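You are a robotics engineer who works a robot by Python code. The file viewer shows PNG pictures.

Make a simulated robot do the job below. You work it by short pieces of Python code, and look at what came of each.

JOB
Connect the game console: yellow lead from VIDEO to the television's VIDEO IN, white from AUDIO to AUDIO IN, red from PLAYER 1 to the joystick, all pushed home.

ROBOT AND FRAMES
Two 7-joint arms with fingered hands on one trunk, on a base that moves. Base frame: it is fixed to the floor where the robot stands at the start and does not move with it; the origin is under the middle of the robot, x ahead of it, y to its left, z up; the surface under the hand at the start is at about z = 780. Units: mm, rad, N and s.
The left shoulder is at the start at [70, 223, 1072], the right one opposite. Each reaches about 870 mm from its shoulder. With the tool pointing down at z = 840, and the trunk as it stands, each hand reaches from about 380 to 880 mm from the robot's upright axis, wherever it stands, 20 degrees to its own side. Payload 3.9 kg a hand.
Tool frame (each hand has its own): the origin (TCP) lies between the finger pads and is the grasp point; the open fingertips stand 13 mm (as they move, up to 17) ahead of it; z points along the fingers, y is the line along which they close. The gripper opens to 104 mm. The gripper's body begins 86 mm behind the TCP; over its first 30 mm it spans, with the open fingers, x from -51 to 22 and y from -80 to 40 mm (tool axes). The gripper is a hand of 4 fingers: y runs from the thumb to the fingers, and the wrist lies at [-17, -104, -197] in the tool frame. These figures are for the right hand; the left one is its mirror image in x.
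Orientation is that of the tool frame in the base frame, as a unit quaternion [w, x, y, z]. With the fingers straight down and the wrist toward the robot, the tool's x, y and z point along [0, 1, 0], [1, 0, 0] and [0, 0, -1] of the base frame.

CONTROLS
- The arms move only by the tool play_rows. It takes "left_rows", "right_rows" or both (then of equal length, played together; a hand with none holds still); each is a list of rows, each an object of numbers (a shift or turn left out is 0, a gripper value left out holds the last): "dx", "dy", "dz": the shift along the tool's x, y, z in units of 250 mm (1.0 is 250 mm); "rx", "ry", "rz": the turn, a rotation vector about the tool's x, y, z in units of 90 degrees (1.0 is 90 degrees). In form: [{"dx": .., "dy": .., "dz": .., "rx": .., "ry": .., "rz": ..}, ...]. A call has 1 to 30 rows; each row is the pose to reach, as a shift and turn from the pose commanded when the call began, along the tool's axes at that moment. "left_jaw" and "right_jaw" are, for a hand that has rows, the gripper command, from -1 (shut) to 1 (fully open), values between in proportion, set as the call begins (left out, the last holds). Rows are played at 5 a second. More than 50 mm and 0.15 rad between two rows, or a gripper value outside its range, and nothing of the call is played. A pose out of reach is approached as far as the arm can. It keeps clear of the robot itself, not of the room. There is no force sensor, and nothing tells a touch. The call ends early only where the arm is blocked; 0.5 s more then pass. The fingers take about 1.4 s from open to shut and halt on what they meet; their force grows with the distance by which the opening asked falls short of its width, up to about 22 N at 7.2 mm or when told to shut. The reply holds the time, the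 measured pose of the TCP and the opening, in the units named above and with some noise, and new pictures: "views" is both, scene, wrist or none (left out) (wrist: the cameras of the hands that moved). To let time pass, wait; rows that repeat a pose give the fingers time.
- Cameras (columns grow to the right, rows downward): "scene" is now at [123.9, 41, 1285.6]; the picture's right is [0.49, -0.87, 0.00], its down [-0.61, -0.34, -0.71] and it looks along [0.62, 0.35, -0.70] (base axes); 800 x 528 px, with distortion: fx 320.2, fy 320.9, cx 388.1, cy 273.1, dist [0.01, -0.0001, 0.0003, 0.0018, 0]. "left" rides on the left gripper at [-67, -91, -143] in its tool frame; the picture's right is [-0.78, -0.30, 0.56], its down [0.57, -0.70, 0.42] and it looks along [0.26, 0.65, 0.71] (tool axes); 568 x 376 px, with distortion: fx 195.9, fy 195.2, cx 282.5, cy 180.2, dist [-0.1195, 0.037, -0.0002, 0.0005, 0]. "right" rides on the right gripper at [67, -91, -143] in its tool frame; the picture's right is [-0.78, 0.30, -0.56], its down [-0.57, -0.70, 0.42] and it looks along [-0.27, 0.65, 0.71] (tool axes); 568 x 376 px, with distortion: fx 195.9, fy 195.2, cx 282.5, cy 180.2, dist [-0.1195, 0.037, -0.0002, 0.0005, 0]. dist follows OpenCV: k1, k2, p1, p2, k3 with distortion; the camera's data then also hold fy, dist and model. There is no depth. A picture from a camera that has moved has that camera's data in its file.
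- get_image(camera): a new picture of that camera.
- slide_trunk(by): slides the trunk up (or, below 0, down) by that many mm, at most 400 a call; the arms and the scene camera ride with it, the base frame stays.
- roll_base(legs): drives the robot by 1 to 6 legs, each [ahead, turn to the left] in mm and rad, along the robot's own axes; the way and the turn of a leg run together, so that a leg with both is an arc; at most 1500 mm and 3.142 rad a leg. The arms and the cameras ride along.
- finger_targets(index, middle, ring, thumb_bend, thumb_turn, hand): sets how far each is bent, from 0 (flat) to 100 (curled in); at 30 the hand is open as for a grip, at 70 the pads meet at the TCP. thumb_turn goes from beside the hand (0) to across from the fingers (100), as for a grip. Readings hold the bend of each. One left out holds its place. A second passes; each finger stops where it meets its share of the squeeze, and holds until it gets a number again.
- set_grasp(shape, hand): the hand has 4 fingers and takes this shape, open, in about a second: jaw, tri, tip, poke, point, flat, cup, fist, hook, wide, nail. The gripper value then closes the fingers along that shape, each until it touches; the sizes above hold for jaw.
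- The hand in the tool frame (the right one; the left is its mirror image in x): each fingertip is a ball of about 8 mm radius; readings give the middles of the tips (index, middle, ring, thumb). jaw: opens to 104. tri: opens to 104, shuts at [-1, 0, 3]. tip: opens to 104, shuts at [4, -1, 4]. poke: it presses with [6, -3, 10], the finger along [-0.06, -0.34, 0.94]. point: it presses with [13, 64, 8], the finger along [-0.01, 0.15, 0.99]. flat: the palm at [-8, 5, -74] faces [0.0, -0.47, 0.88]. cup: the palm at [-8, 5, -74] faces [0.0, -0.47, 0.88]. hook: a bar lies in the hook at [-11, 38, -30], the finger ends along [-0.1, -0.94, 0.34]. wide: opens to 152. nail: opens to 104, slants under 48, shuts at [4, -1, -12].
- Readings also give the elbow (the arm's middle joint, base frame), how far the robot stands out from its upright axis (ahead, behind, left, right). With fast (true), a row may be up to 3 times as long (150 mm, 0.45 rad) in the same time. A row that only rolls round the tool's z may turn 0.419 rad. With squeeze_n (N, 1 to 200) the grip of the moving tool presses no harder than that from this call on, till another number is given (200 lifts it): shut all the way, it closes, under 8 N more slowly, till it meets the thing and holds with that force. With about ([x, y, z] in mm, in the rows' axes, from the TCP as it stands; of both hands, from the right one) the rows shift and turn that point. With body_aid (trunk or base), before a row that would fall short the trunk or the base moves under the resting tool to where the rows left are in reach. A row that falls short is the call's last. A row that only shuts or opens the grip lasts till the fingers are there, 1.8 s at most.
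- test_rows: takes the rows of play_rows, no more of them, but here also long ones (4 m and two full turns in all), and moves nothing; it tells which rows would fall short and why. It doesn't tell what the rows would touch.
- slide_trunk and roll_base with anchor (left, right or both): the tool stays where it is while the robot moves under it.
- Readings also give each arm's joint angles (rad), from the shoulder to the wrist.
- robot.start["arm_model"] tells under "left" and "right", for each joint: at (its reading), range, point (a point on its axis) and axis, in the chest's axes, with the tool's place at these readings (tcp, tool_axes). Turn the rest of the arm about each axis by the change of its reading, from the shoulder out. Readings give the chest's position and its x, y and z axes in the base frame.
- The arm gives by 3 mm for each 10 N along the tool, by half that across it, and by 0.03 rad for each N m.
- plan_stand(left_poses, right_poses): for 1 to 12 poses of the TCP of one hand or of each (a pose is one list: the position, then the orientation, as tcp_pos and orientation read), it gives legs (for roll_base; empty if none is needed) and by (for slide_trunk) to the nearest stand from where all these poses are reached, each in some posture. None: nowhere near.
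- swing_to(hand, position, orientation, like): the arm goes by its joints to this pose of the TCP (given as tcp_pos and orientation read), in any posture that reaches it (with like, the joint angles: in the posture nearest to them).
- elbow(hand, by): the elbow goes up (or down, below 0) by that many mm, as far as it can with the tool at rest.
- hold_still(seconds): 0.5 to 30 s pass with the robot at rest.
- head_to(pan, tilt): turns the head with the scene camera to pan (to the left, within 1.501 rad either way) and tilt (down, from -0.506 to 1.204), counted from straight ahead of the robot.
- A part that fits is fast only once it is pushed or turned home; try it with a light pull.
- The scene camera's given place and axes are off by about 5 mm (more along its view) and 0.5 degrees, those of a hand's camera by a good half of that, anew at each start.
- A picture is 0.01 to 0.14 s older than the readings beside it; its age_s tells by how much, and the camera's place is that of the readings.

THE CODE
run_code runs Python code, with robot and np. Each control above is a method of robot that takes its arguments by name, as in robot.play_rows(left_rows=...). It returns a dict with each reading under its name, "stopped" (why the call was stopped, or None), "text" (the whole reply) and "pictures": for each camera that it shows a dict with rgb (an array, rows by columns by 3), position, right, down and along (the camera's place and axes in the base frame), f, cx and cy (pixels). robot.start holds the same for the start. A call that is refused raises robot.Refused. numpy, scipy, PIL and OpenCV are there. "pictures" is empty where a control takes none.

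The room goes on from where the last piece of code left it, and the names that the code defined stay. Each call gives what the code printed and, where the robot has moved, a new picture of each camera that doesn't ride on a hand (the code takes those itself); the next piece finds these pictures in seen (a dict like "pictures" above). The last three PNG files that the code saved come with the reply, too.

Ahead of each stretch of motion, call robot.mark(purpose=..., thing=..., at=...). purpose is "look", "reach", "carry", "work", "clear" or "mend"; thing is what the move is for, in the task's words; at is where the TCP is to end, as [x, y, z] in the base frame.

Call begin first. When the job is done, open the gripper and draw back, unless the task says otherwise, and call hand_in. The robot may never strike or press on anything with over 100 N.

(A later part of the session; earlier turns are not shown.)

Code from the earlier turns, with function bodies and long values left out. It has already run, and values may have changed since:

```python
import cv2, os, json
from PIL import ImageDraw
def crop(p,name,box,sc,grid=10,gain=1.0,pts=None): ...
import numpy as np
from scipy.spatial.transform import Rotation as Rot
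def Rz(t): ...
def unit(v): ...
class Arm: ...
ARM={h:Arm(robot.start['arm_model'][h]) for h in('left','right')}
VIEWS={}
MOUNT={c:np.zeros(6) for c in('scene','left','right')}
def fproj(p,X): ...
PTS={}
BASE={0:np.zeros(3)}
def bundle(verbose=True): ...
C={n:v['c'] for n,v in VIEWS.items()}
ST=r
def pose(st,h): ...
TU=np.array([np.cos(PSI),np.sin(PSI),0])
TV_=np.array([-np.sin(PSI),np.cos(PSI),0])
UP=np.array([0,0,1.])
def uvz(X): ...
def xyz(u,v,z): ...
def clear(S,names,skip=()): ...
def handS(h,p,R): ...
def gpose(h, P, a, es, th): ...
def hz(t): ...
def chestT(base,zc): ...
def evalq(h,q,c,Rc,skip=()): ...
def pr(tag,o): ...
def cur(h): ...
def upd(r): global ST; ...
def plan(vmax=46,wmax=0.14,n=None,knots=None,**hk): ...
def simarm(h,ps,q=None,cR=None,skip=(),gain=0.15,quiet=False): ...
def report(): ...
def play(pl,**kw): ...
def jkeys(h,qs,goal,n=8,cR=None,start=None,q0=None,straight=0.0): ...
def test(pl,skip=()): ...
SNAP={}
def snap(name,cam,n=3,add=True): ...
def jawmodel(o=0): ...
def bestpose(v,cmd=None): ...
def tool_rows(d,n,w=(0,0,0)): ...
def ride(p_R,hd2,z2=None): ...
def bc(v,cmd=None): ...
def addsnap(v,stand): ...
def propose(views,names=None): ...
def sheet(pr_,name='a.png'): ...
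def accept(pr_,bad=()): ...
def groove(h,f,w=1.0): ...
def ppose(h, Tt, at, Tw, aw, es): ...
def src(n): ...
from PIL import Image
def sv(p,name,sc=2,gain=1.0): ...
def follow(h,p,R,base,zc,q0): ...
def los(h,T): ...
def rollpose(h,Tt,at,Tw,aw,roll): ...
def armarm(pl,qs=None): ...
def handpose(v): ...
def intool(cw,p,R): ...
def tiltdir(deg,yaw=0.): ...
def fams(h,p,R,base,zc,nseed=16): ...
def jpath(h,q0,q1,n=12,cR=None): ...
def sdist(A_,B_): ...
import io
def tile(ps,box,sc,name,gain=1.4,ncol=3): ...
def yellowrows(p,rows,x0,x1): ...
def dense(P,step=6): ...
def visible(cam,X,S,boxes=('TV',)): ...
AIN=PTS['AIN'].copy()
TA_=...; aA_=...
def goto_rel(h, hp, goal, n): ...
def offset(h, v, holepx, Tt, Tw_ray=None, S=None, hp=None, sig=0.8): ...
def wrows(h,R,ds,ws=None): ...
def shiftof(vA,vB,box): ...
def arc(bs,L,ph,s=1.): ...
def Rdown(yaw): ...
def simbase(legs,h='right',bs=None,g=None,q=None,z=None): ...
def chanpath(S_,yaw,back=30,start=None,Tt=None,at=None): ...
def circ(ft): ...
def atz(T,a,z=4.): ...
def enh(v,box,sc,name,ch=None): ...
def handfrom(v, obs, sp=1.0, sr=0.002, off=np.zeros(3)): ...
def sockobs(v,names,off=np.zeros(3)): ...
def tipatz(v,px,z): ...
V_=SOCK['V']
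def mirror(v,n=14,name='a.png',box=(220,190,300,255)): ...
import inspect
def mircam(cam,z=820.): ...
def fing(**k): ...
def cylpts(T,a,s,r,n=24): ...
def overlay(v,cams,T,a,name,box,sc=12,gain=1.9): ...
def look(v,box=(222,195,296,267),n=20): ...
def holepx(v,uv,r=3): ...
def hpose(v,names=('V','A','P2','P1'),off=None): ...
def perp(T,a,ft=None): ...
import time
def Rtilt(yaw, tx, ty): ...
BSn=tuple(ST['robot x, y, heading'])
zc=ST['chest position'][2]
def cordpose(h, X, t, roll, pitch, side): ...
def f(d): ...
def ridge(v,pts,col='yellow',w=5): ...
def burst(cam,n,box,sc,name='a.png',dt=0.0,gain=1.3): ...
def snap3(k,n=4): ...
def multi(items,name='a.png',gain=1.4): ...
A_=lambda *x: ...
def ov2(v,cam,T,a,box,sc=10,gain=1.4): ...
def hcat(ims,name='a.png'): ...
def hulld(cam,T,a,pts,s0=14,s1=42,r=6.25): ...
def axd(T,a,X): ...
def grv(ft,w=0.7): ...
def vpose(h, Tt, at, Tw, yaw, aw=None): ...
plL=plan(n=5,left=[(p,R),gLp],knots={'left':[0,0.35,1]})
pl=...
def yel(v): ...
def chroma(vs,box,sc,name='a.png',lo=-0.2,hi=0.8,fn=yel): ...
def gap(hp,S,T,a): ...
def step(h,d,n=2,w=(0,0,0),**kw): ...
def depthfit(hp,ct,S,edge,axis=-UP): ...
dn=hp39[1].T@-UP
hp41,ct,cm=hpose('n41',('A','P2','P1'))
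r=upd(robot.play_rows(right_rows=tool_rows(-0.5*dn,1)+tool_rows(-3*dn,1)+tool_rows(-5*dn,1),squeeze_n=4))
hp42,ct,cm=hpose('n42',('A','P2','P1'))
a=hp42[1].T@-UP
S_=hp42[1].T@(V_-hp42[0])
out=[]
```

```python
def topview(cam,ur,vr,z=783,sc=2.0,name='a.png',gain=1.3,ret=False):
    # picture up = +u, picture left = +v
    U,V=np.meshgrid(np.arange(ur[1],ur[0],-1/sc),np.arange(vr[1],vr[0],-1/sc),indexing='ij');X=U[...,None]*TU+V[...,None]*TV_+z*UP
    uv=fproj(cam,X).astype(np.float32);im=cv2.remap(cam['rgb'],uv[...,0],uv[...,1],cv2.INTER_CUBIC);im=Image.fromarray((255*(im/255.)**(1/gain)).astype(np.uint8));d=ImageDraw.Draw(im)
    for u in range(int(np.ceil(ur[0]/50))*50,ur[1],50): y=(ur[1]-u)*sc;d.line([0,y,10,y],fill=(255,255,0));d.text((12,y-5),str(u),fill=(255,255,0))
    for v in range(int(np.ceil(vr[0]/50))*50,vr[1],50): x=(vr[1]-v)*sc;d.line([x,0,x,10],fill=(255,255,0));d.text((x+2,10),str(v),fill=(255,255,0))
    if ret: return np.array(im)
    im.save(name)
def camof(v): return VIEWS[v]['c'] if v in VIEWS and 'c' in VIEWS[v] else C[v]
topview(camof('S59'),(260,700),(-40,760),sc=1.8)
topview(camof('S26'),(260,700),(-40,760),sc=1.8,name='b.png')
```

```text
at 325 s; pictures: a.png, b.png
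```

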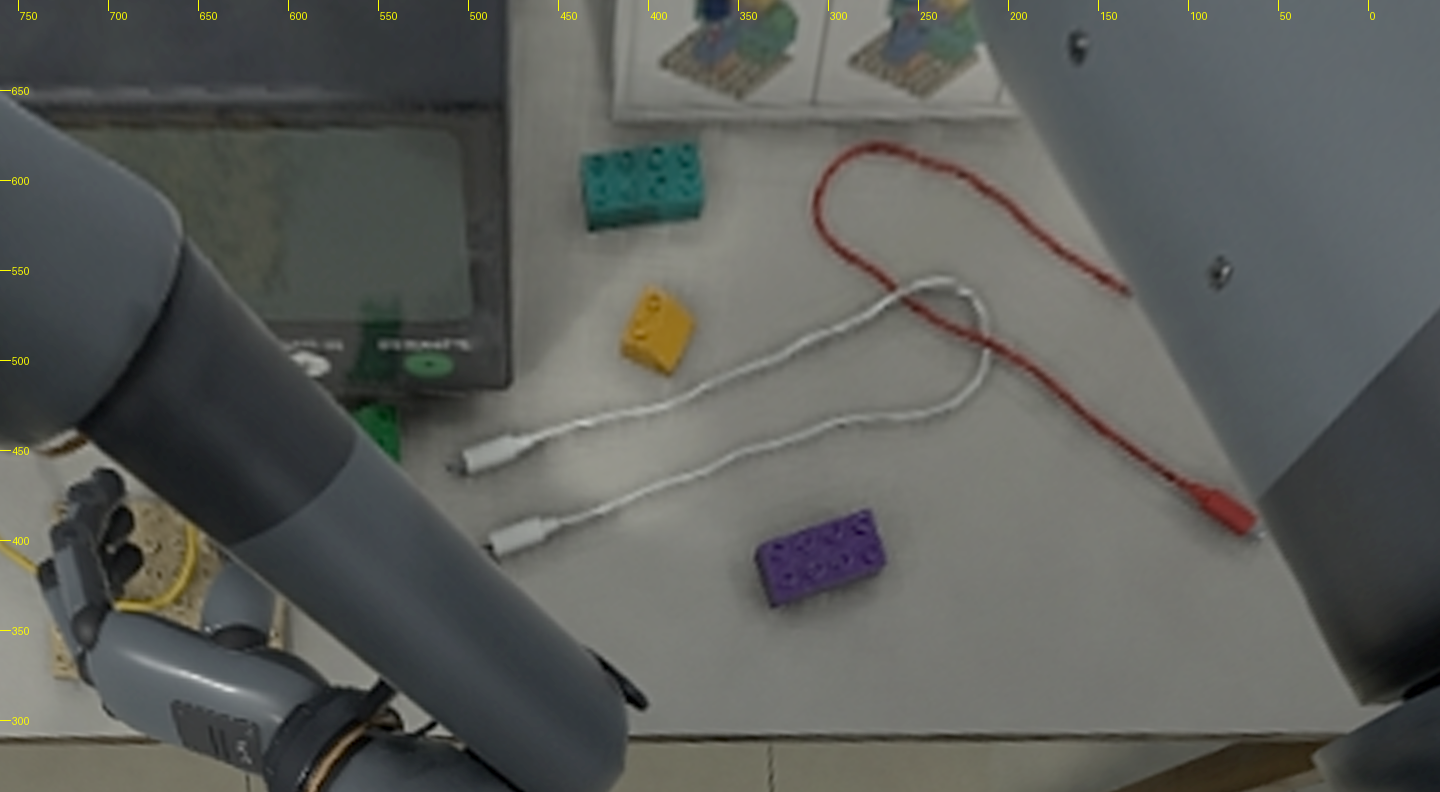

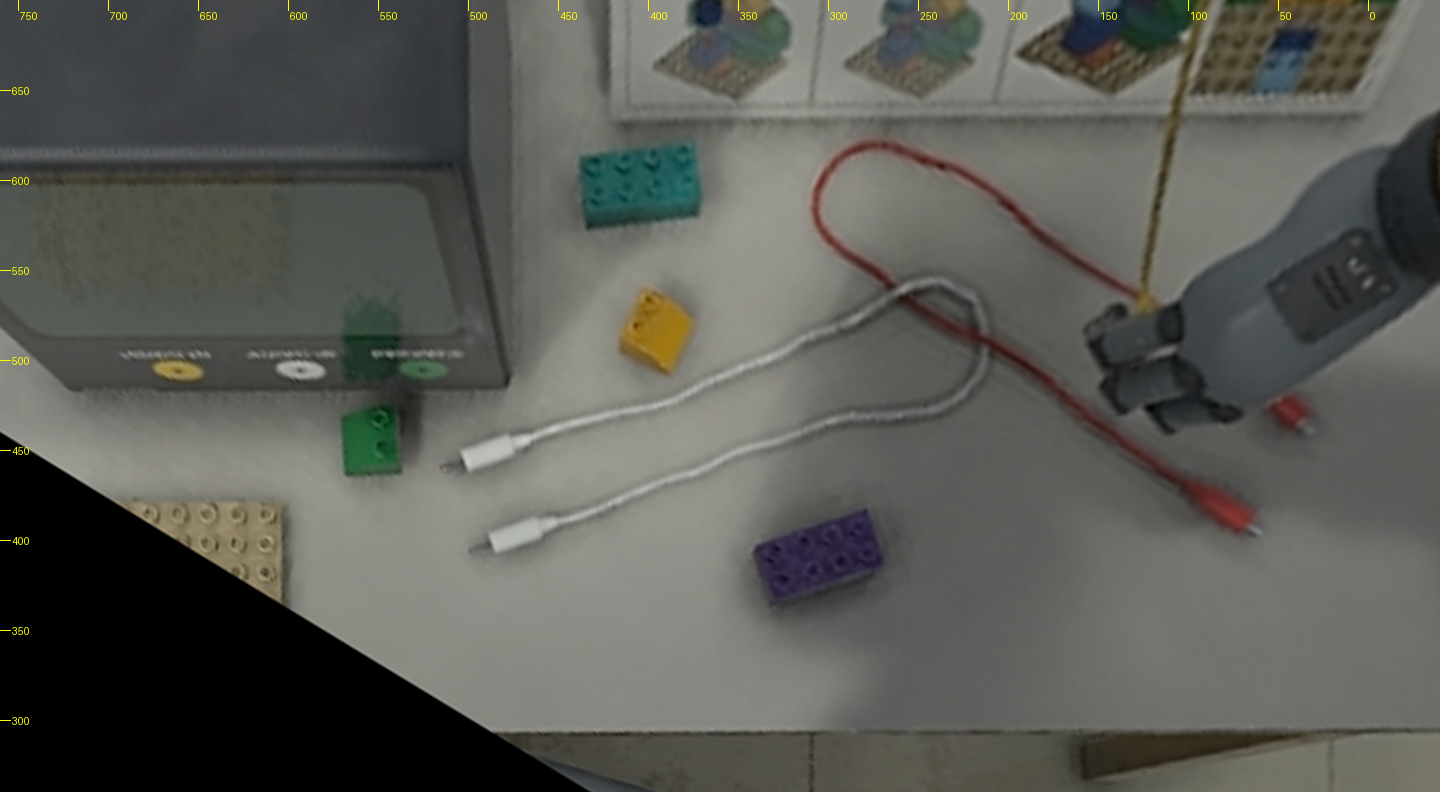

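```python
print(ARM['right'].rng.T.round(2),ARM['left'].rng.T.round(2))
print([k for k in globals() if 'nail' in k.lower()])
for k in ['L18','L19','L20','L21','L22']:
    if k in SNAP: st=SNAP[k]['st'];print(k,st['left_fingertips'],st['left_width'],st['left_tcp_pos'])
qR0=np.array([0.9,0.8,-1.5,1.2,-1.5,1.2,-1.8]);qLa=np.array([1.13,0.04,-2.17,1.16,-2.64,1.8,0.72]);qLg=np.array([1.56,0.38,-2.39,1.66,-2.38,1.1,-1.74])
HS,HN=jawmodel(0)
gA=rollpose('left',TA_,aA_,AIN+5*TU,tiltdir(4.5),np.radians(6));print(clear(handS('left',*gA),HN),(np.array([TU,TV_,UP])@gA[1]).round(2))
for bs in [(-36,468,0.245),(-36,468,0.1),(-36,468,0.0),(-30,400,0.245),(-30,400,0.1)]:
    print(bs)
    pr(' R pick',follow('right',xyz(452,467,773),Rtilt(-10,-12,0),bs,1313,qR0))
    pr(' L AIN',follow('left',*gA,bs,1313,qLa))
    for ey in (230,260,290):
        g=gpose('left',xyz(385,490,810),-UP,hz(np.radians(ey)),np.radians(56));pr(' L grip %d %s'%(ey,clear(handS('left',*g),HN,('table',))),follow('left',*g,bs,1313,qLg))
```

```text
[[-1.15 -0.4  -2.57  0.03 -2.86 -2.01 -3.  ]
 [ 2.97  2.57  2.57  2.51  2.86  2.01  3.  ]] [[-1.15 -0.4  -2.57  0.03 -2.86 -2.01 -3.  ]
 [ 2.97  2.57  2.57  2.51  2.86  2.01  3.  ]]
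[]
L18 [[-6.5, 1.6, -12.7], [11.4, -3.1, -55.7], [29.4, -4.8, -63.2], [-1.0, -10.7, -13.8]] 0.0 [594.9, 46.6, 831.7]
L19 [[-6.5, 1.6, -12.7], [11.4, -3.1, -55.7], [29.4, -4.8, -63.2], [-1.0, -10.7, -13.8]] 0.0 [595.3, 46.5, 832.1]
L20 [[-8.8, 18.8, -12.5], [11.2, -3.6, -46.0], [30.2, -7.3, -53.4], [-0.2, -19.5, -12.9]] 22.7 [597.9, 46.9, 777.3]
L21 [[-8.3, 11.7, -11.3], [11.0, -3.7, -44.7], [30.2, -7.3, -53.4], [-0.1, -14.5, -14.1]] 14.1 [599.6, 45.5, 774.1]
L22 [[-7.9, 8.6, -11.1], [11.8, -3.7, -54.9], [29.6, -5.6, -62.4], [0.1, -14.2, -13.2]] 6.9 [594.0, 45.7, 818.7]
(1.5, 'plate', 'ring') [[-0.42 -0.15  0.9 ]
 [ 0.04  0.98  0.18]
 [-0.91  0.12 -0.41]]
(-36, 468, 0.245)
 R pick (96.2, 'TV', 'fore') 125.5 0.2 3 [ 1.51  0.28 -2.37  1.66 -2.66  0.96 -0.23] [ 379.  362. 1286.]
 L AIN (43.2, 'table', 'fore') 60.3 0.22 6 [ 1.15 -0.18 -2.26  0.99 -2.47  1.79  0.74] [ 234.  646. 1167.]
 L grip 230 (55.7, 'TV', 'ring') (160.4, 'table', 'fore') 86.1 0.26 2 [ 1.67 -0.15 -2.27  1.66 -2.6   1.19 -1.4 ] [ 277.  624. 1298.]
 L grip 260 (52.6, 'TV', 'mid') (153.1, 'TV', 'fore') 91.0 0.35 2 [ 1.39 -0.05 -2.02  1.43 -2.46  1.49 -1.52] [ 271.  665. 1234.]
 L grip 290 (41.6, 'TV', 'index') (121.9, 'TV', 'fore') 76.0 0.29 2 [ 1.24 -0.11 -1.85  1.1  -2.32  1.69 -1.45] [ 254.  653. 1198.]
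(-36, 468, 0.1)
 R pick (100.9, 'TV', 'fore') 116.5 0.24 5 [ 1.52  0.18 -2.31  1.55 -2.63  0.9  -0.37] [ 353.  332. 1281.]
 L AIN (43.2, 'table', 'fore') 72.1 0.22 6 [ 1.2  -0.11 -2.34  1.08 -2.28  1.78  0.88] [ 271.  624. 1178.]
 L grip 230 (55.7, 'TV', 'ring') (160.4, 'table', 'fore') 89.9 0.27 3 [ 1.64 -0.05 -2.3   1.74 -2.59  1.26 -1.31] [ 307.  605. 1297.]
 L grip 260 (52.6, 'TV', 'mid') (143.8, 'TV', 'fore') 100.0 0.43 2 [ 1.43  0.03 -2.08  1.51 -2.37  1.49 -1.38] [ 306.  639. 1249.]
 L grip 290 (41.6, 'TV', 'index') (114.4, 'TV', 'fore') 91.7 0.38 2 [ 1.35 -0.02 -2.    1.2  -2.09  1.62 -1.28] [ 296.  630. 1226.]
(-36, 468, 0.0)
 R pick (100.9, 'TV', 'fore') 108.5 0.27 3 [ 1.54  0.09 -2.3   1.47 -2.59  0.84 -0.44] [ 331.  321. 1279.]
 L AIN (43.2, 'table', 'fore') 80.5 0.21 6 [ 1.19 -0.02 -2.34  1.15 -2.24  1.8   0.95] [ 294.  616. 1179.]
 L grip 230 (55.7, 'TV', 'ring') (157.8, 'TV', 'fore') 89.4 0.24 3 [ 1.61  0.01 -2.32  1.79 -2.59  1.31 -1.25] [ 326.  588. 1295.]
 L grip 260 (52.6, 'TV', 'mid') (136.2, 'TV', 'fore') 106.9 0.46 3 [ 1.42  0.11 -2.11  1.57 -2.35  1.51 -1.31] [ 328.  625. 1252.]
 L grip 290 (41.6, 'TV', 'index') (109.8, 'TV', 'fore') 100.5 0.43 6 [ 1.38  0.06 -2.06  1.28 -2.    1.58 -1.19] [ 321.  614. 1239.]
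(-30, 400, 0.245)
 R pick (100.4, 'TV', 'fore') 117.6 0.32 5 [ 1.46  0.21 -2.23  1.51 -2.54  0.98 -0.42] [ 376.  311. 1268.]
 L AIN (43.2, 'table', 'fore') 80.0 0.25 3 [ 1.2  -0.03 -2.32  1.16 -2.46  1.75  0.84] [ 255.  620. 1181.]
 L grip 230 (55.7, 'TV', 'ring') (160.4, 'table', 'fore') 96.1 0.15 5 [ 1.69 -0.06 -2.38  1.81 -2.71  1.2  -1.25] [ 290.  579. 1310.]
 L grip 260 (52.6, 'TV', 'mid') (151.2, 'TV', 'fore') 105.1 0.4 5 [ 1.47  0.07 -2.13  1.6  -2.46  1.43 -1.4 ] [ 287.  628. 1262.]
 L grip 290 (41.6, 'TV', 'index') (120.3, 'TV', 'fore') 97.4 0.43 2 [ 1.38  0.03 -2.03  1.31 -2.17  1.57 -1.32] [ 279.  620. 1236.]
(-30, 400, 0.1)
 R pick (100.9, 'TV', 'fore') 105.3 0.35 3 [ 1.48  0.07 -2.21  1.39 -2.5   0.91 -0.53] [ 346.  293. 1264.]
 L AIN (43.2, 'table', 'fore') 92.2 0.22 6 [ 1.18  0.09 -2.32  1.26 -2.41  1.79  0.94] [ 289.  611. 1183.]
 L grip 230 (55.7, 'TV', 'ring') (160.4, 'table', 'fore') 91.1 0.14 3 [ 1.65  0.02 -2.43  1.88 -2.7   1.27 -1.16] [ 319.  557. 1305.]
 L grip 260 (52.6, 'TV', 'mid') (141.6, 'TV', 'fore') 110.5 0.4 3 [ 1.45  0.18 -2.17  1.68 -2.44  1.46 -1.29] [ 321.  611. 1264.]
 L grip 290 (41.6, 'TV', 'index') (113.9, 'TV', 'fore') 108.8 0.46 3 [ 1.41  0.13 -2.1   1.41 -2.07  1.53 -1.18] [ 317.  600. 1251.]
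at 325 s; pictures: none, as the robot has not moved
```

```python
ims=[]
for v,hv in (('S15','L15'),('S23','L23'),('S33','L33'),('R33','L33'),('R35','L35'),('S35','L35')):
    cam=camof(v) if v[0]=='S' else bc(v);st=SNAP[v]['st'];p,R=pose(st,'left');uv=fproj(cam,p+R@A_(5,10,-45));dist=np.linalg.norm(cam['position']-p);r=int(cam['f']*100/dist)
    print(v,st['left_shape'],uv.round(),round(dist),(R.T@unit(cam['position']-p)).round(2))
    if 0<uv[0]<cam['rgb'].shape[1] and 0<uv[1]<cam['rgb'].shape[0]:
        box=(int(uv[0]-r),int(uv[1]-r),int(uv[0]+r),int(uv[1]+r));b=io.BytesIO();b.name='t.png';crop(SNAP[v]['p'],b,box,400/(2*r),20,1.7,pts=fproj(cam,np.array(st['left_fingertips'])@R.T+p));b.seek(0);ims.append(np.array(Image.open(b)))
hcat(ims[:3],'a.png')
if ims[3:]: hcat(ims[3:],'b.png')
```

```text
S15 nail [397. 321.] 857 [ 0.4  -0.48 -0.78]
S23 nail [283. 211.] 453 [ 0.25 -0.75 -0.61]
S33 nail [318. 145.] 387 [ 0.06 -0.83 -0.55]
R33 nail [421. 234.] 389 [-0.86  0.05 -0.52]
R35 nail [195. 165.] 545 [ 0.64  0.21 -0.74]
S35 nail [356. 350.] 641 [ 0.56 -0.39 -0.73]
at 325 s; pictures: a.png, b.png
```

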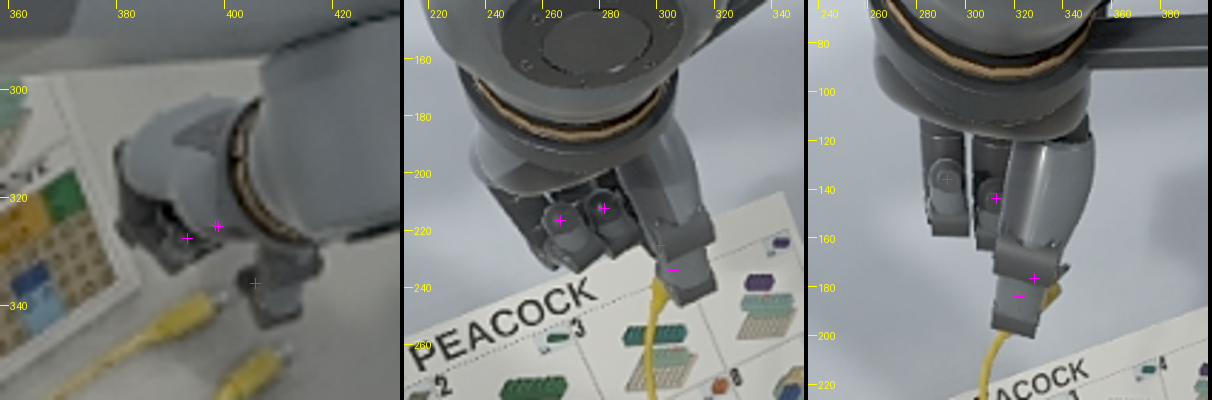

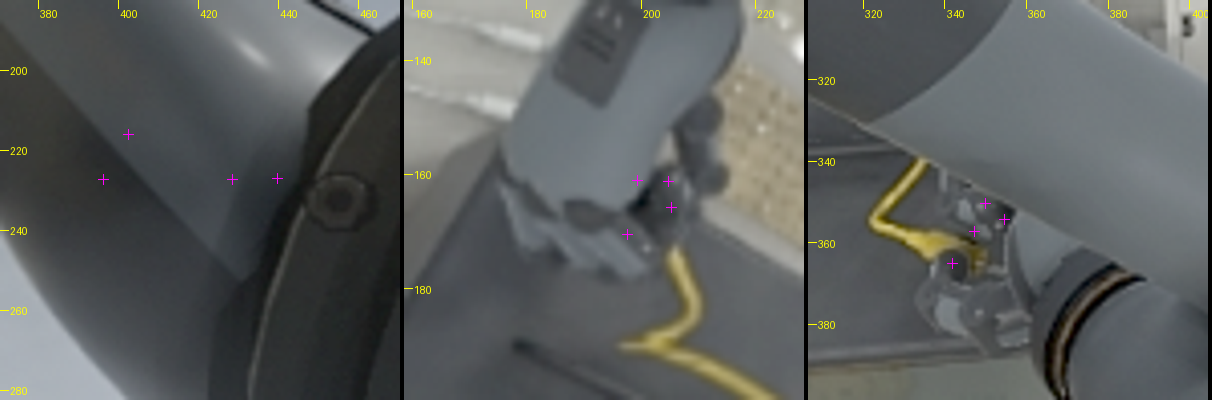

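```python
BSw=arc(arc(BSn,-130,-0.5),0,-0.54);print(BSw)
def remap(g,bfrom,bto):
    Rr=Rz(bto[2]-bfrom[2]);return np.r_[bto[:2],0]+Rr@(g[0]-np.r_[bfrom[:2],0]),Rr@g[1]
gLg=gpose('left',xyz(385,480,810),-UP,hz(np.radians(262)),np.radians(56))
gLs=remap((xyz(350,800,1010),gLg[1]),BSw,BSn);o=follow('left',*gLs,BSn,zc,qLg);pr('L standby',o);print(gLs[0],ST['left_joint angles'])
def nailR(yaw,tilt):
    R=Rdown(np.radians(yaw));ax=unit(A_(8,23,0));return R@Rot.from_rotvec(ax*np.radians(tilt)).as_matrix()
Rn=nailR(-20,9);print((Rn.T@UP).round(2))
gpk=(xyz(453,465,773),Rn);o=follow('right',*gpk,BSw,zc,qR0);pr('pick',o)
for e in o[::8]: pr('',[e])
p,R=cur('right');gRs=(xyz(530,640,1130),Rtilt(300,0,0))
plR=plan(vmax=44,right=[(p+12*UP,R),(p+110*UP,R),(p+235*UP-4*TU,R),(xyz(660,630,1135),Rtilt(272,0,0)),gRs]);n=len(plR['right'])
plL=plan(n=n,left=jkeys('left',[follow('left',*gLs,BSn,zc,qLg)[0]['q']],gLs,5))
pl={**plR,**plL};test(pl);armarm(pl)
```

```text
(np.float64(-40.173824058322985), np.float64(469.1106978451561), 0.09899999999999998)
L standby None
[ -99.8  1031.45 1010.  ] [1.854, 0.595, -1.606, 1.74, -1.518, 1.176, -0.733]
[ 0.15 -0.05 -0.99]
pick (85.4, 'TV', 'fore') 121.7 0.4 3 [ 1.43  0.26 -2.17  1.47 -2.45  0.96 -0.58] [ 350.  306. 1265.]
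 (85.4, 'TV', 'fore') 121.7 0.4 3 [ 1.43  0.26 -2.17  1.47 -2.45  0.96 -0.58] [ 350.  306. 1265.]
 (85.4, 'TV', 'fore') 110.6 0.22 3 [ 1.56  0.1  -2.35  1.45 -2.33  0.85 -0.42] [ 343.  356. 1289.]
 (85.3, 'TV', 'fore') 131.0 0.05 5 [ 0.91  0.53 -1.57  1.55 -2.82  1.18 -1.09] [ 303.  194. 1165.]
Traceback (most recent call last):
  File "code254", line 13, in <module>
    plL=plan(n=n,left=jkeys('left',[follow('left',*gLs,BSn,zc,qLg)[0]['q']],gLs,5))
                                    ~~~~~~~~~~~~~~~~~~~~~~~~~~~~~~^^^
IndexError: list index out of range
at 325 s; pictures: none, as the robot has not moved
```

```python
gLnow=remap(cur('left'),BSn,BSw);print(uvz(gLnow[0]),(np.array([TU,TV_,UP])@gLnow[1]).round(2))
Rh=Rot.from_matrix([gLnow[1],gLg[1]]).mean([0.4,0.6]).as_matrix()
gLs=remap((xyz(370,730,1060),Rh),BSw,BSn);o=follow('left',*gLs,BSn,zc,ST['left_joint angles']);pr('L standby',o)
plL=plan(n=n,left=[gLs]);pl={**plR,**plL};test(pl);armarm(pl)
qRs=simarm('right',plR['right'],quiet=True);qLs=simarm('left',plL['left'],quiet=True)
for s in np.linspace(0,1,5):
    for b in (arc(BSn,-130,-0.5,s),arc(arc(BSn,-130,-0.5),0,-0.54,s)):
        cR=chestT(b,zc);print(np.round(b,2),[(evalq(h,q,*cR)['arm'],clear(handS(h,*remap(g,BSn,b)),HN)) for h,q,g in (('right',qRs,gRs),('left',qLs,gLs))])
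```

```text
[ 422.49  341.7  1109.4 ] [[-0.75  0.64 -0.16]
 [ 0.61  0.59 -0.53]
 [-0.24 -0.5  -0.83]]
L standby (488.6, 'TV', 'fore') 131.4 0.07 4 [ 2.27  1.52 -2.46  2.44 -2.1   1.11 -1.61] [-287.  929. 1481.]
right 17 rows hand (15.9, 'TV', 'palm', 0) arm (35.2, 'TV', 'fore', 0) marg (0.04, 6, 8) self 160.3 q [ 1.54  1.94 -1.59  2.41 -1.57  1.95 -0.3 ] elbow [ 537.  451. 1413.]
left 17 rows hand (169.7, 'TV', 'thumb', 0) arm (312.3, 'TV', 'fore', 0) marg (0.04, 4, 16) self 130.6 q [ 1.92  1.7  -2.08  2.47 -2.12  1.23 -1.75] elbow [-320.  918. 1431.]
['every row is in reach']
arm-arm (268, 0)
[ 40.9  569.     1.14] [((250.8, 'wall', 'upper'), (78.4, 'handle', 'index')), ((494.8, 'TV', 'fore'), (345.6, 'table', 'index'))]
[-40.17 469.11   0.64] [((279.7, 'TV', 'fore'), (176.9, 'TV', 'thumb')), ((385.1, 'TV', 'fore'), (279.4, 'table', 'index'))]
[ 25.49 540.41   1.01] [((259.9, 'handle', 'fore'), (83.6, 'handle', 'index')), ((462.6, 'TV', 'fore'), (321.5, 'table', 'index'))]
[-40.17 469.11   0.5 ] [((293.6, 'TV', 'fore'), (224.9, 'TV', 'thumb')), ((346.7, 'TV', 'fore'), (247.3, 'TV', 'index'))]
[  6.64 513.96   0.89] [((263.7, 'handle', 'fore'), (101.0, 'TV', 'thumb')), ((432.9, 'TV', 'fore'), (302.7, 'table', 'index'))]
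[-40.17 469.11   0.37] [((316.6, 'TV', 'fore'), (277.3, 'TV', 'thumb')), ((312.9, 'TV', 'fore'), (184.9, 'TV', 'index'))]
[-15.36 490.07   0.76] [((271.0, 'TV', 'fore'), (120.4, 'TV', 'thumb')), ((406.7, 'TV', 'fore'), (288.8, 'table', 'index'))]
[-40.17 469.11   0.23] [((346.9, 'TV', 'fore'), (331.4, 'TV', 'thumb')), ((285.8, 'TV', 'fore'), (126.8, 'TV', 'index'))]
[-40.17 469.11   0.64] [((279.7, 'TV', 'fore'), (176.9, 'TV', 'thumb')), ((385.1, 'TV', 'fore'), (279.4, 'table', 'index'))]
[-40.17 469.11   0.1 ] [((382.3, 'TV', 'fore'), (338.0, 'table', 'thumb')), ((265.8, 'TV', 'fore'), (84.5, 'TV', 'index'))]
at 325 s; pictures: scene
```

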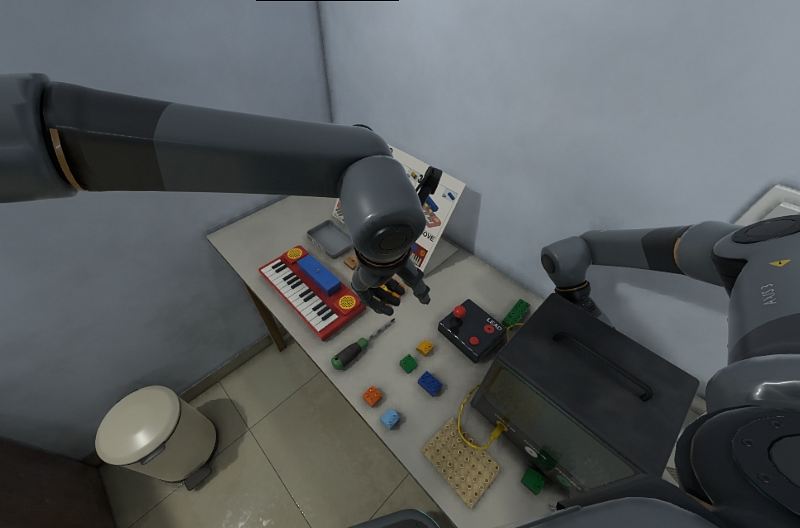

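```python
qtop=simarm('right',[(p+d*UP,R) for d in np.linspace(10,235,8)])
for X in (xyz(640,720,1110),xyz(660,780,1090)):
  for yaw in (280,310,340):
    for ty in (0,-20):
        g=(X,Rtilt(yaw,0,ty));o=follow('right',*g,BSn,zc,qtop);pr((uvz(X).round(),yaw,ty),o)
for X in (xyz(380,720,960),xyz(380,650,980)):
  for w in (0.4,0.7,1.0):
    g=remap((X,Rot.from_matrix([gLnow[1],gLg[1]]).mean([1-w+1e-6,w]).as_matrix()),BSw,BSn);pr((uvz(X).round(),w),follow('left',*g,BSn,zc,qLg))
```

```text
right 8 rows hand (15.9, 'TV', 'palm', 0) arm (35.0, 'TV', 'fore', 0) marg (0.07, 6, 7) self 211.1 q [ 1.38  1.69 -1.72  1.41 -1.52  1.94 -0.43] elbow [ 561.  513. 1389.]
(array([ 640.,  720., 1110.]), 280, 0) (218.6, 'wall', 'fore') 201.6 0.26 6 [ 2.02  1.56 -2.3   1.76 -1.4   1.75 -0.32] [ 543.  554. 1451.]
(array([ 640.,  720., 1110.]), 280, -20) (205.9, 'wall', 'fore') 225.1 0.42 6 [ 1.63  1.9  -1.8   1.93 -1.46  1.59 -0.4 ] [ 537.  462. 1416.]
(array([ 640.,  720., 1110.]), 310, 0) (236.3, 'wall', 'upper') 210.2 0.3 6 [ 2.04  1.68 -2.23  1.98 -1.71  1.71 -0.67] [ 542.  520. 1444.]
(array([ 640.,  720., 1110.]), 310, -20) (216.7, 'wall', 'fore') 220.6 0.55 2 [ 0.16  2.01 -0.33  1.94 -1.45  1.45 -0.9 ] [ 524.  452. 1434.]
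(array([ 640.,  720., 1110.]), 340, 0) (223.1, 'handle', 'fore') 221.5 0.36 4 [ 0.33  1.88 -0.37  2.16 -1.92  1.63 -1.14] [ 538.  456. 1403.]
(array([ 640.,  720., 1110.]), 340, -20) (218.8, 'wall', 'fore') 218.4 0.5 4 [ 0.59  2.07 -0.78  2.02 -1.51  1.29 -1.41] [ 514.  438. 1443.]
(array([ 660.,  780., 1090.]), 280, 0) (198.6, 'wall', 'fore') 188.6 0.32 6 [ 1.89  1.33 -2.24  1.52 -1.31  1.69 -0.37] [ 538.  622. 1444.]
(array([ 660.,  780., 1090.]), 280, -20) (185.9, 'wall', 'fore') 212.8 0.51 6 [ 1.78  1.65 -2.03  1.71 -1.38  1.49 -0.4 ] [ 551.  533. 1426.]
(array([ 660.,  780., 1090.]), 310, 0) (230.8, 'wall', 'upper') 195.0 0.39 3 [ 1.92  1.44 -2.18  1.74 -1.62  1.61 -0.68] [ 542.  591. 1447.]
(array([ 660.,  780., 1090.]), 310, -20) (196.7, 'wall', 'fore') 216.3 0.57 6 [ 1.76  1.71 -1.98  1.78 -1.53  1.44 -0.87] [ 549.  516. 1423.]
(array([ 660.,  780., 1090.]), 340, 0) (223.7, 'handle', 'fore') 211.0 0.5 6 [ 1.82  1.64 -2.    1.97 -1.92  1.5  -1.06] [ 549.  535. 1431.]
(array([ 660.,  780., 1090.]), 340, -20) (198.8, 'wall', 'fore') 221.7 0.67 6 [ 1.62  1.78 -1.81  1.84 -1.63  1.34 -1.36] [ 547.  495. 1415.]
(array([380., 720., 960.]), 0.4) (414.3, 'table', 'fore') 167.7 0.27 4 [ 1.78  1.41 -2.26  2.24 -2.19  0.9  -1.3 ] [-267.  975. 1424.]
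(array([380., 720., 960.]), 0.7) (384.6, 'table', 'fore') 123.1 0.2 4 [ 1.88  1.07 -2.34  2.31 -2.4   1.15 -1.25] [-173. 1007. 1441.]
(array([380., 720., 960.]), 1.0) (361.5, 'table', 'fore') 89.1 0.18 4 [ 1.87  0.81 -2.36  2.33 -2.52  1.36 -1.29] [-101. 1016. 1432.]
(array([380., 650., 980.]), 0.4) (404.4, 'table', 'fore') 148.1 0.27 3 [ 1.96  1.09 -2.3   2.24 -2.05  0.91 -1.05] [-176.  998. 1461.]
(array([380., 650., 980.]), 0.7) (366.8, 'TV', 'fore') 117.1 0.26 4 [ 2.03  0.75 -2.29  2.26 -2.15  1.14 -1.1 ] [ -76.  996. 1472.]
(array([380., 650., 980.]), 1.0) (342.0, 'TV', 'fore') 86.4 0.26 4 [ 2.03  0.51 -2.28  2.26 -2.22  1.31 -1.18] [  -9.  982. 1461.]
at 325 s; pictures: none, as the robot has not moved
```

```python
gRs=(xyz(670,770,1100),Rtilt(325,0,-18))
plR=plan(vmax=44,right=[(p+10*UP,R),(p+90*UP,R),(p+175*UP+50*TV_,Rtilt(263,0,2)),(xyz(725,745,1075),Rtilt(285,0,-8)),gRs]);n=len(plR['right'])
gLs=remap((xyz(430,820,1010),Rot.from_matrix([gLnow[1],gLg[1]]).mean([0.7,0.3]).as_matrix()),BSw,BSn)
plL=plan(n=n,left=[gLs]);pl={**plR,**plL};ok=test(pl);armarm(pl)
qRs=simarm('right',plR['right'],quiet=True);qLs=simarm('left',plL['left'],quiet=True)
def sweepcheck(b0,legs,items):
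    w={}
    for L_,ph in legs:
        for s in np.linspace(0,1,9):
            b=arc(b0,L_,ph,s);cR=chestT(b,zc)
            for h,q,g,bref in items:
                w[h]=min(w.get(h,(1e9,)),evalq(h,q,*cR)['arm'],clear(handS(h,*remap(g,bref,b)),HN))
        b0=b
    print(np.round(b0,3),w)
sweepcheck(BSn,[(-130,-0.5),(0,-0.54)],[('right',qRs,gRs,BSn),('left',qLs,gLs,BSn)])
print([np.round(uvz(x[0])).tolist() for x in plR['right']])
```

```text
right 19 rows hand (15.9, 'TV', 'palm', 0) arm (35.0, 'TV', 'fore', 0) marg (0.23, 6, 6) self 211.1 q [ 1.47  1.78 -1.6   1.83 -1.63  1.49 -1.12] elbow [ 553.  493. 1405.]
left 19 rows hand (170.2, 'TV', 'thumb', 0) arm (312.4, 'TV', 'fore', 0) marg (0.35, 4, 10) self 131.5 q [ 1.61  1.82 -2.01  2.01 -1.76  0.83 -1.99] elbow [-348.  896. 1405.]
['every row is in reach']
arm-arm (270, 0)
[-40.17 469.11   0.1 ] {'right': (66.1, 'handle', 'ring'), 'left': (94.9, 'TV', 'index')}
[[745.0, 626.0, 862.0], [745.0, 626.0, 881.0], [745.0, 626.0, 909.0], [745.0, 626.0, 945.0], [745.0, 640.0, 982.0], [745.0, 664.0, 1014.0], [744.0, 685.0, 1035.0], [740.0, 707.0, 1051.0], [734.0, 728.0, 1064.0], [727.0, 743.0, 1073.0], [720.0, 749.0, 1079.0], [712.0, 755.0, 1085.0], [704.0, 760.0, 1090.0], [696.0, 764.0, 1095.0], [688.0, 767.0, 1097.0], [681.0, 768.0, 1099.0], [676.0, 769.0, 1100.0], [672.0, 770.0, 1100.0], [670.0, 770.0, 1100.0]]
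at 325 s; pictures: scene
```

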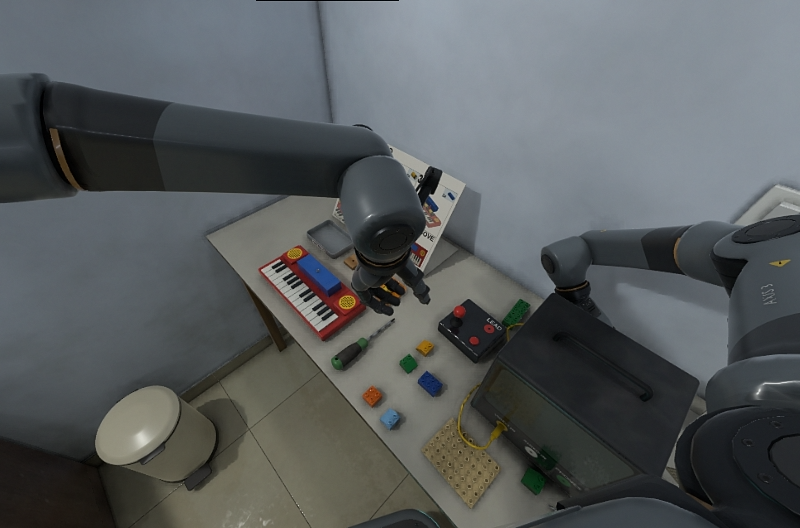

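```python
robot.mark(purpose='clear',thing='yellow lead, console plug',at=(p+75*UP).tolist())
r=upd(robot.play_rows(right_rows=wrows('right',R,[0*UP,0*UP,6*UP,22*UP,48*UP,75*UP]),right_jaw=-0.45,squeeze_n=22));print(r['time'],r['stopped'],r['right_tcp_pos'])
snap('n43','right',8,add=False);hp,ct,cm=hpose('n43',('A','P2','P1'));a=hp[1].T@-UP;S_=hp[1].T@(V_-hp[0]);u0=fproj(ct,S_).round().astype(int);box=(u0[0]-16,u0[1]-26,u0[0]+34,u0[1]+16)
hcat([ov2('n43',ct,S_+14*a,a,box,13,1.6),ov2('n43',[],S_+14*a,a,box,13,1.6)]);sv(SNAP['n43']['p'],'b.png',2,1.5)
```

```text
328.1 None [697.6, 680.2, 932.1]
A [219.5 296.4] P2 [241.9 208.4] P1 [249.9 178.5] handfrom [ 0.1  0.3 -0.2] [-0.2 -0.1 -1. ] res [-0.6 -0.2  0.1  0.3  0.7  0.2]
at 328 s; pictures: scene, a.png, b.png
```

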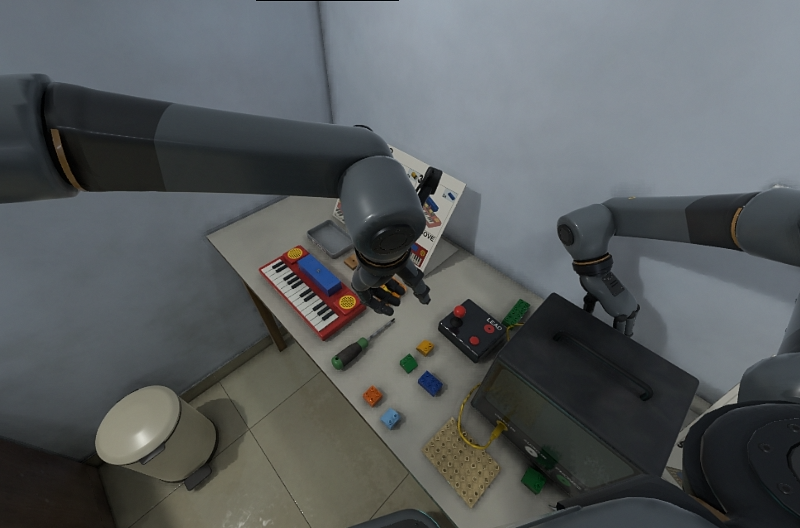

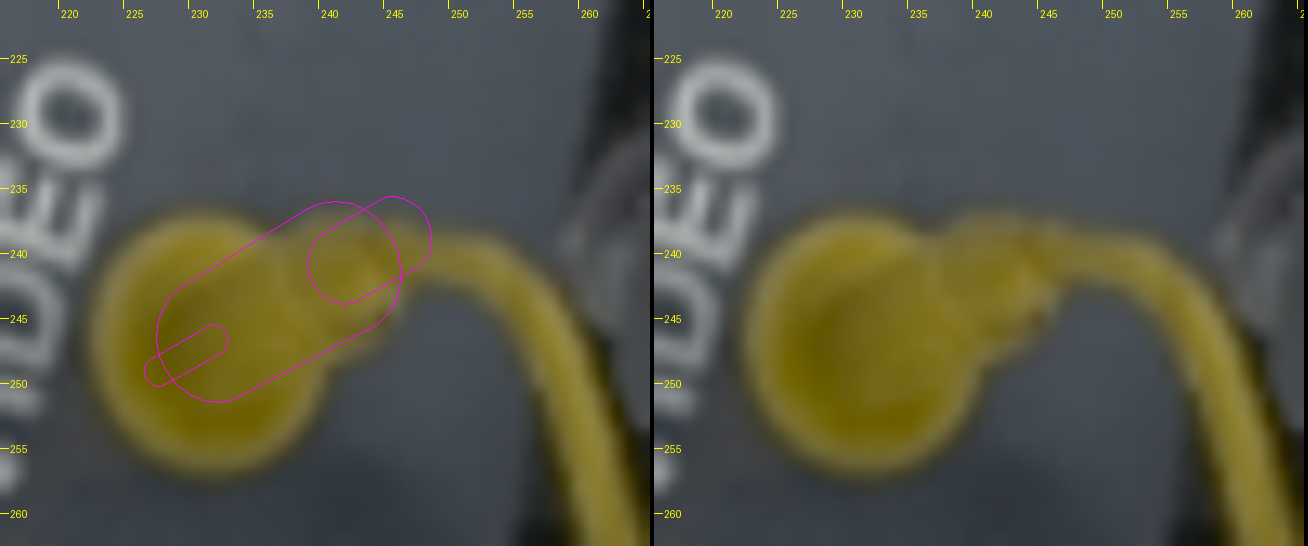

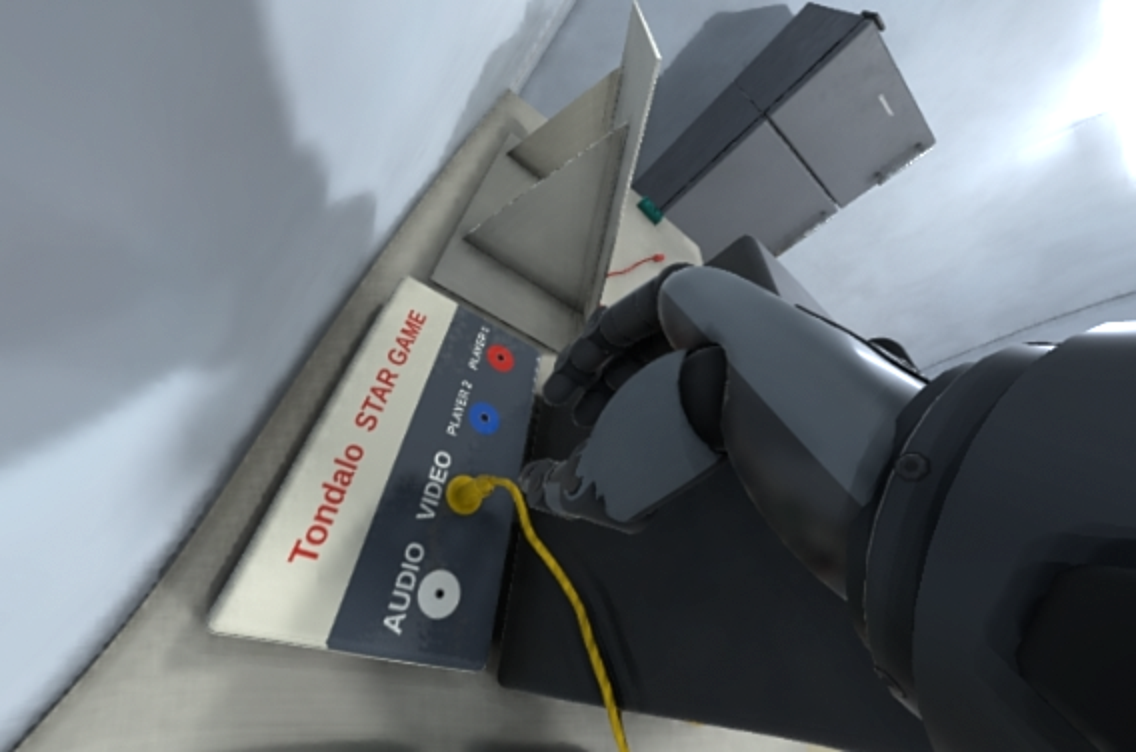

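```python
p,R=cur('right')
plR=plan(vmax=46,right=[(p+95*UP+45*TV_,Rtilt(263,0,2)),(xyz(725,745,1075),Rtilt(285,0,-8)),gRs]);n=len(plR['right'])
pl={**plR,**plan(n=n,left=[gLs])};ok=test(pl)
if ok:
    robot.mark(purpose='clear',thing='yellow lead, console plug',at=gRs[0].tolist())
    play(pl)
    robot.mark(purpose='reach',thing='white lead',at=remap(gRs,BSn,BSw)[0].tolist())
    r=upd(robot.roll_base(legs=[[-130,-0.5],[0,-0.54]]));print(r['stopped'],r['time']);report()
```

```text
right 16 rows hand (15.5, 'wall', 'cam', 0) arm (68.2, 'wall', 'fore', 0) marg (0.23, 6, 4) self 216.6 q [ 1.46  1.78 -1.59  1.82 -1.63  1.49 -1.13] elbow [ 552.  493. 1404.]
left 16 rows hand (172.0, 'TV', 'thumb', 0) arm (313.6, 'TV', 'fore', 0) marg (0.36, 4, 8) self 132.4 q [ 1.61  1.81 -2.01  2.01 -1.76  0.83 -1.99] elbow [-349.  896. 1404.]
['every row is in reach']
right err [-2.48 -0.16 -5.3 ] mrad [-0.78  1.16 -3.46]
left err [2.6  1.58 2.3 ] mrad [4.12 0.11 5.03]
["left joints allow a turn about the tool's z of: [0.349, -5.411]", "right joints allow a turn about the tool's z of: [4.712, -1.222]"]
None 336.3
left [ 368.2  851.1 1012.4] w 34.1 q [ 1.53  1.81 -1.93  2.01 -1.77  0.84 -1.97] elbow [45.1, 974.4, 1404.1] arm (208.0, 'TV', 'fore') hand (94.4, 'TV', 'index')
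right [ 467.3  110.2 1093.6] w 29.1 q [ 1.38  1.77 -1.53  1.83 -1.64  1.47 -1.11] elbow [162.9, -5.7, 1405.6] arm (363.6, 'wall', 'fore') hand (276.3, 'card', 'index')
t 336.3 chest [-37.5, 465.5, 1312.6] [-36.4, 464.2, 0.104]
at 336 s; pictures: scene
```

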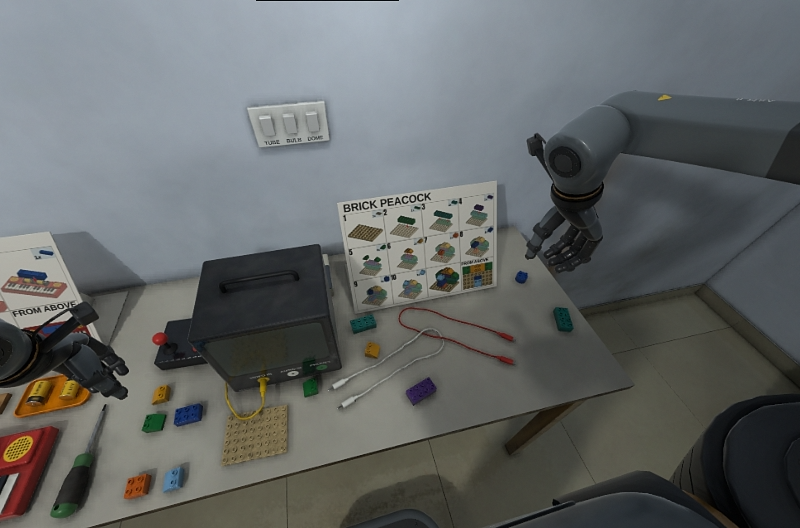

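```python
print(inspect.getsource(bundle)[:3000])
snap3('w1',8)
for v in ('w1s','w1l','w1r'): print(v,addsnap(v,7))
pp=propose(['w1s','w1l','w1r']);sheet(pp,'a.png')
```

```text
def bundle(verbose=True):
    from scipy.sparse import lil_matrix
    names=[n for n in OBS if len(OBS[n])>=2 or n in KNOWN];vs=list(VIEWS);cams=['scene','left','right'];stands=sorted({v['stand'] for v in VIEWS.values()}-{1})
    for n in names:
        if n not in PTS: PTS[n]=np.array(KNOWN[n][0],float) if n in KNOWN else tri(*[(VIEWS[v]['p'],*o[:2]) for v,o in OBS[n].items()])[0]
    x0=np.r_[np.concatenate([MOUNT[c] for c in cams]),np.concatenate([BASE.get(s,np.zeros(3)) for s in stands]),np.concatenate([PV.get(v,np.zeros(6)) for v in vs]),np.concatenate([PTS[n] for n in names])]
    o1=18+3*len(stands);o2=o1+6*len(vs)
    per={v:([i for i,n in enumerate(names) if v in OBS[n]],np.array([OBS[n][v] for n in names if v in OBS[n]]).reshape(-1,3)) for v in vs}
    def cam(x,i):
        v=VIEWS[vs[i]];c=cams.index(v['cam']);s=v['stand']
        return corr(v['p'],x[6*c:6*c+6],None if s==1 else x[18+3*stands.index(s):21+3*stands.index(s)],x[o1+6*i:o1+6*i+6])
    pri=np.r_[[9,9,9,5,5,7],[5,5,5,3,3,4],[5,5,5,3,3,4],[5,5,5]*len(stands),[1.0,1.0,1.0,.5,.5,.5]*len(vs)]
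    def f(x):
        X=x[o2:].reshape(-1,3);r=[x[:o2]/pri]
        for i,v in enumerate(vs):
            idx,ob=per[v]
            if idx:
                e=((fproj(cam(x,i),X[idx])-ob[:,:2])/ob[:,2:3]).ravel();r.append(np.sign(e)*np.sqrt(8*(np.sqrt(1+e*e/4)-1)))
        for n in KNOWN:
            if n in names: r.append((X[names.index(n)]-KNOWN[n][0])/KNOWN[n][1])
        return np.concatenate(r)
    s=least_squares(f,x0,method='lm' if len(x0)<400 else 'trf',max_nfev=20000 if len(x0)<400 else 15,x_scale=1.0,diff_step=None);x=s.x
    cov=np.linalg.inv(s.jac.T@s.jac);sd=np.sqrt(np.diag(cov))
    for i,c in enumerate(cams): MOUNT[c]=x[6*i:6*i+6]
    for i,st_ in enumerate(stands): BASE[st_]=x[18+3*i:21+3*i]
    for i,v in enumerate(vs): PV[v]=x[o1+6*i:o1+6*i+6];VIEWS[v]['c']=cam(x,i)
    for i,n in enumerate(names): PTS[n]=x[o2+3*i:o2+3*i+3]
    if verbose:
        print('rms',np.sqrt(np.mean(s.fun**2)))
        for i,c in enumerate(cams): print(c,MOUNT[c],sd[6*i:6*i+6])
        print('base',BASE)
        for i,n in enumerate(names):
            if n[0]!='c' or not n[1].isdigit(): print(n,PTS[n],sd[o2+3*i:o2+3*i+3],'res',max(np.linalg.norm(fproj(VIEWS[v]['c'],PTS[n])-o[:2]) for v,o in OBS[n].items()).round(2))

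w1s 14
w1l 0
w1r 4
at 336 s; pictures: a.png
```

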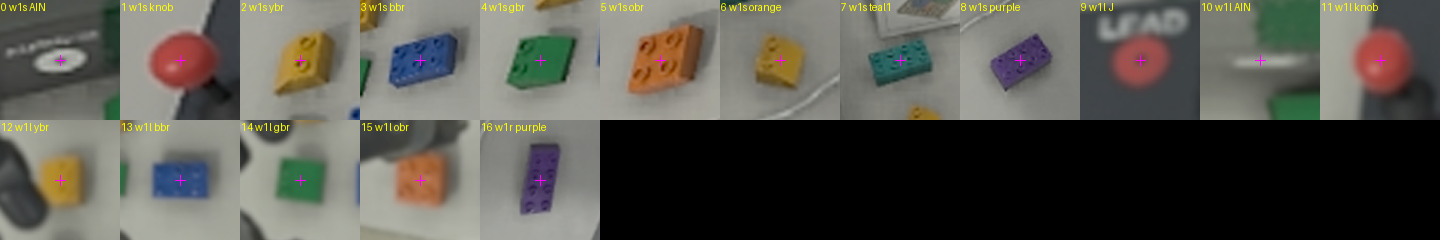

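```python
SAVE=({k:v.copy() for k,v in PTS.items()},{k:v.copy() for k,v in MOUNT.items()})
t0=time.time();accept(pp,(10,12));bundle(False);print(time.time()-t0,BASE[7],{n:(PTS[n]-SAVE[0][n]).round(1) for n in ('V','A','AIN','J')})
for v in ('w1s','w1l','w1r'):
    if v!='w1s': print(v,handpose(v)[0]-bestpose(v)[0])
cS=VIEWS['w1s']['c']
topview(cS,(370,520),(400,620),786,6,'a.png')
topview(cS,(300,660),(-20,620),783,2,'b.png')
```

```text
33.269124031066895 [-1.63  1.93 -1.77] {'V': array([ 0.1, -0. , -0.1]), 'A': array([ 0.1, -0. , -0.1]), 'AIN': array([ 0.1,  0. , -0.1]), 'J': array([0.2, 0.1, 0. ])}
w1l [-0.46  1.34 -0.03]
w1r [-1.23  1.46 -0.08]
at 336 s; pictures: a.png, b.png
```

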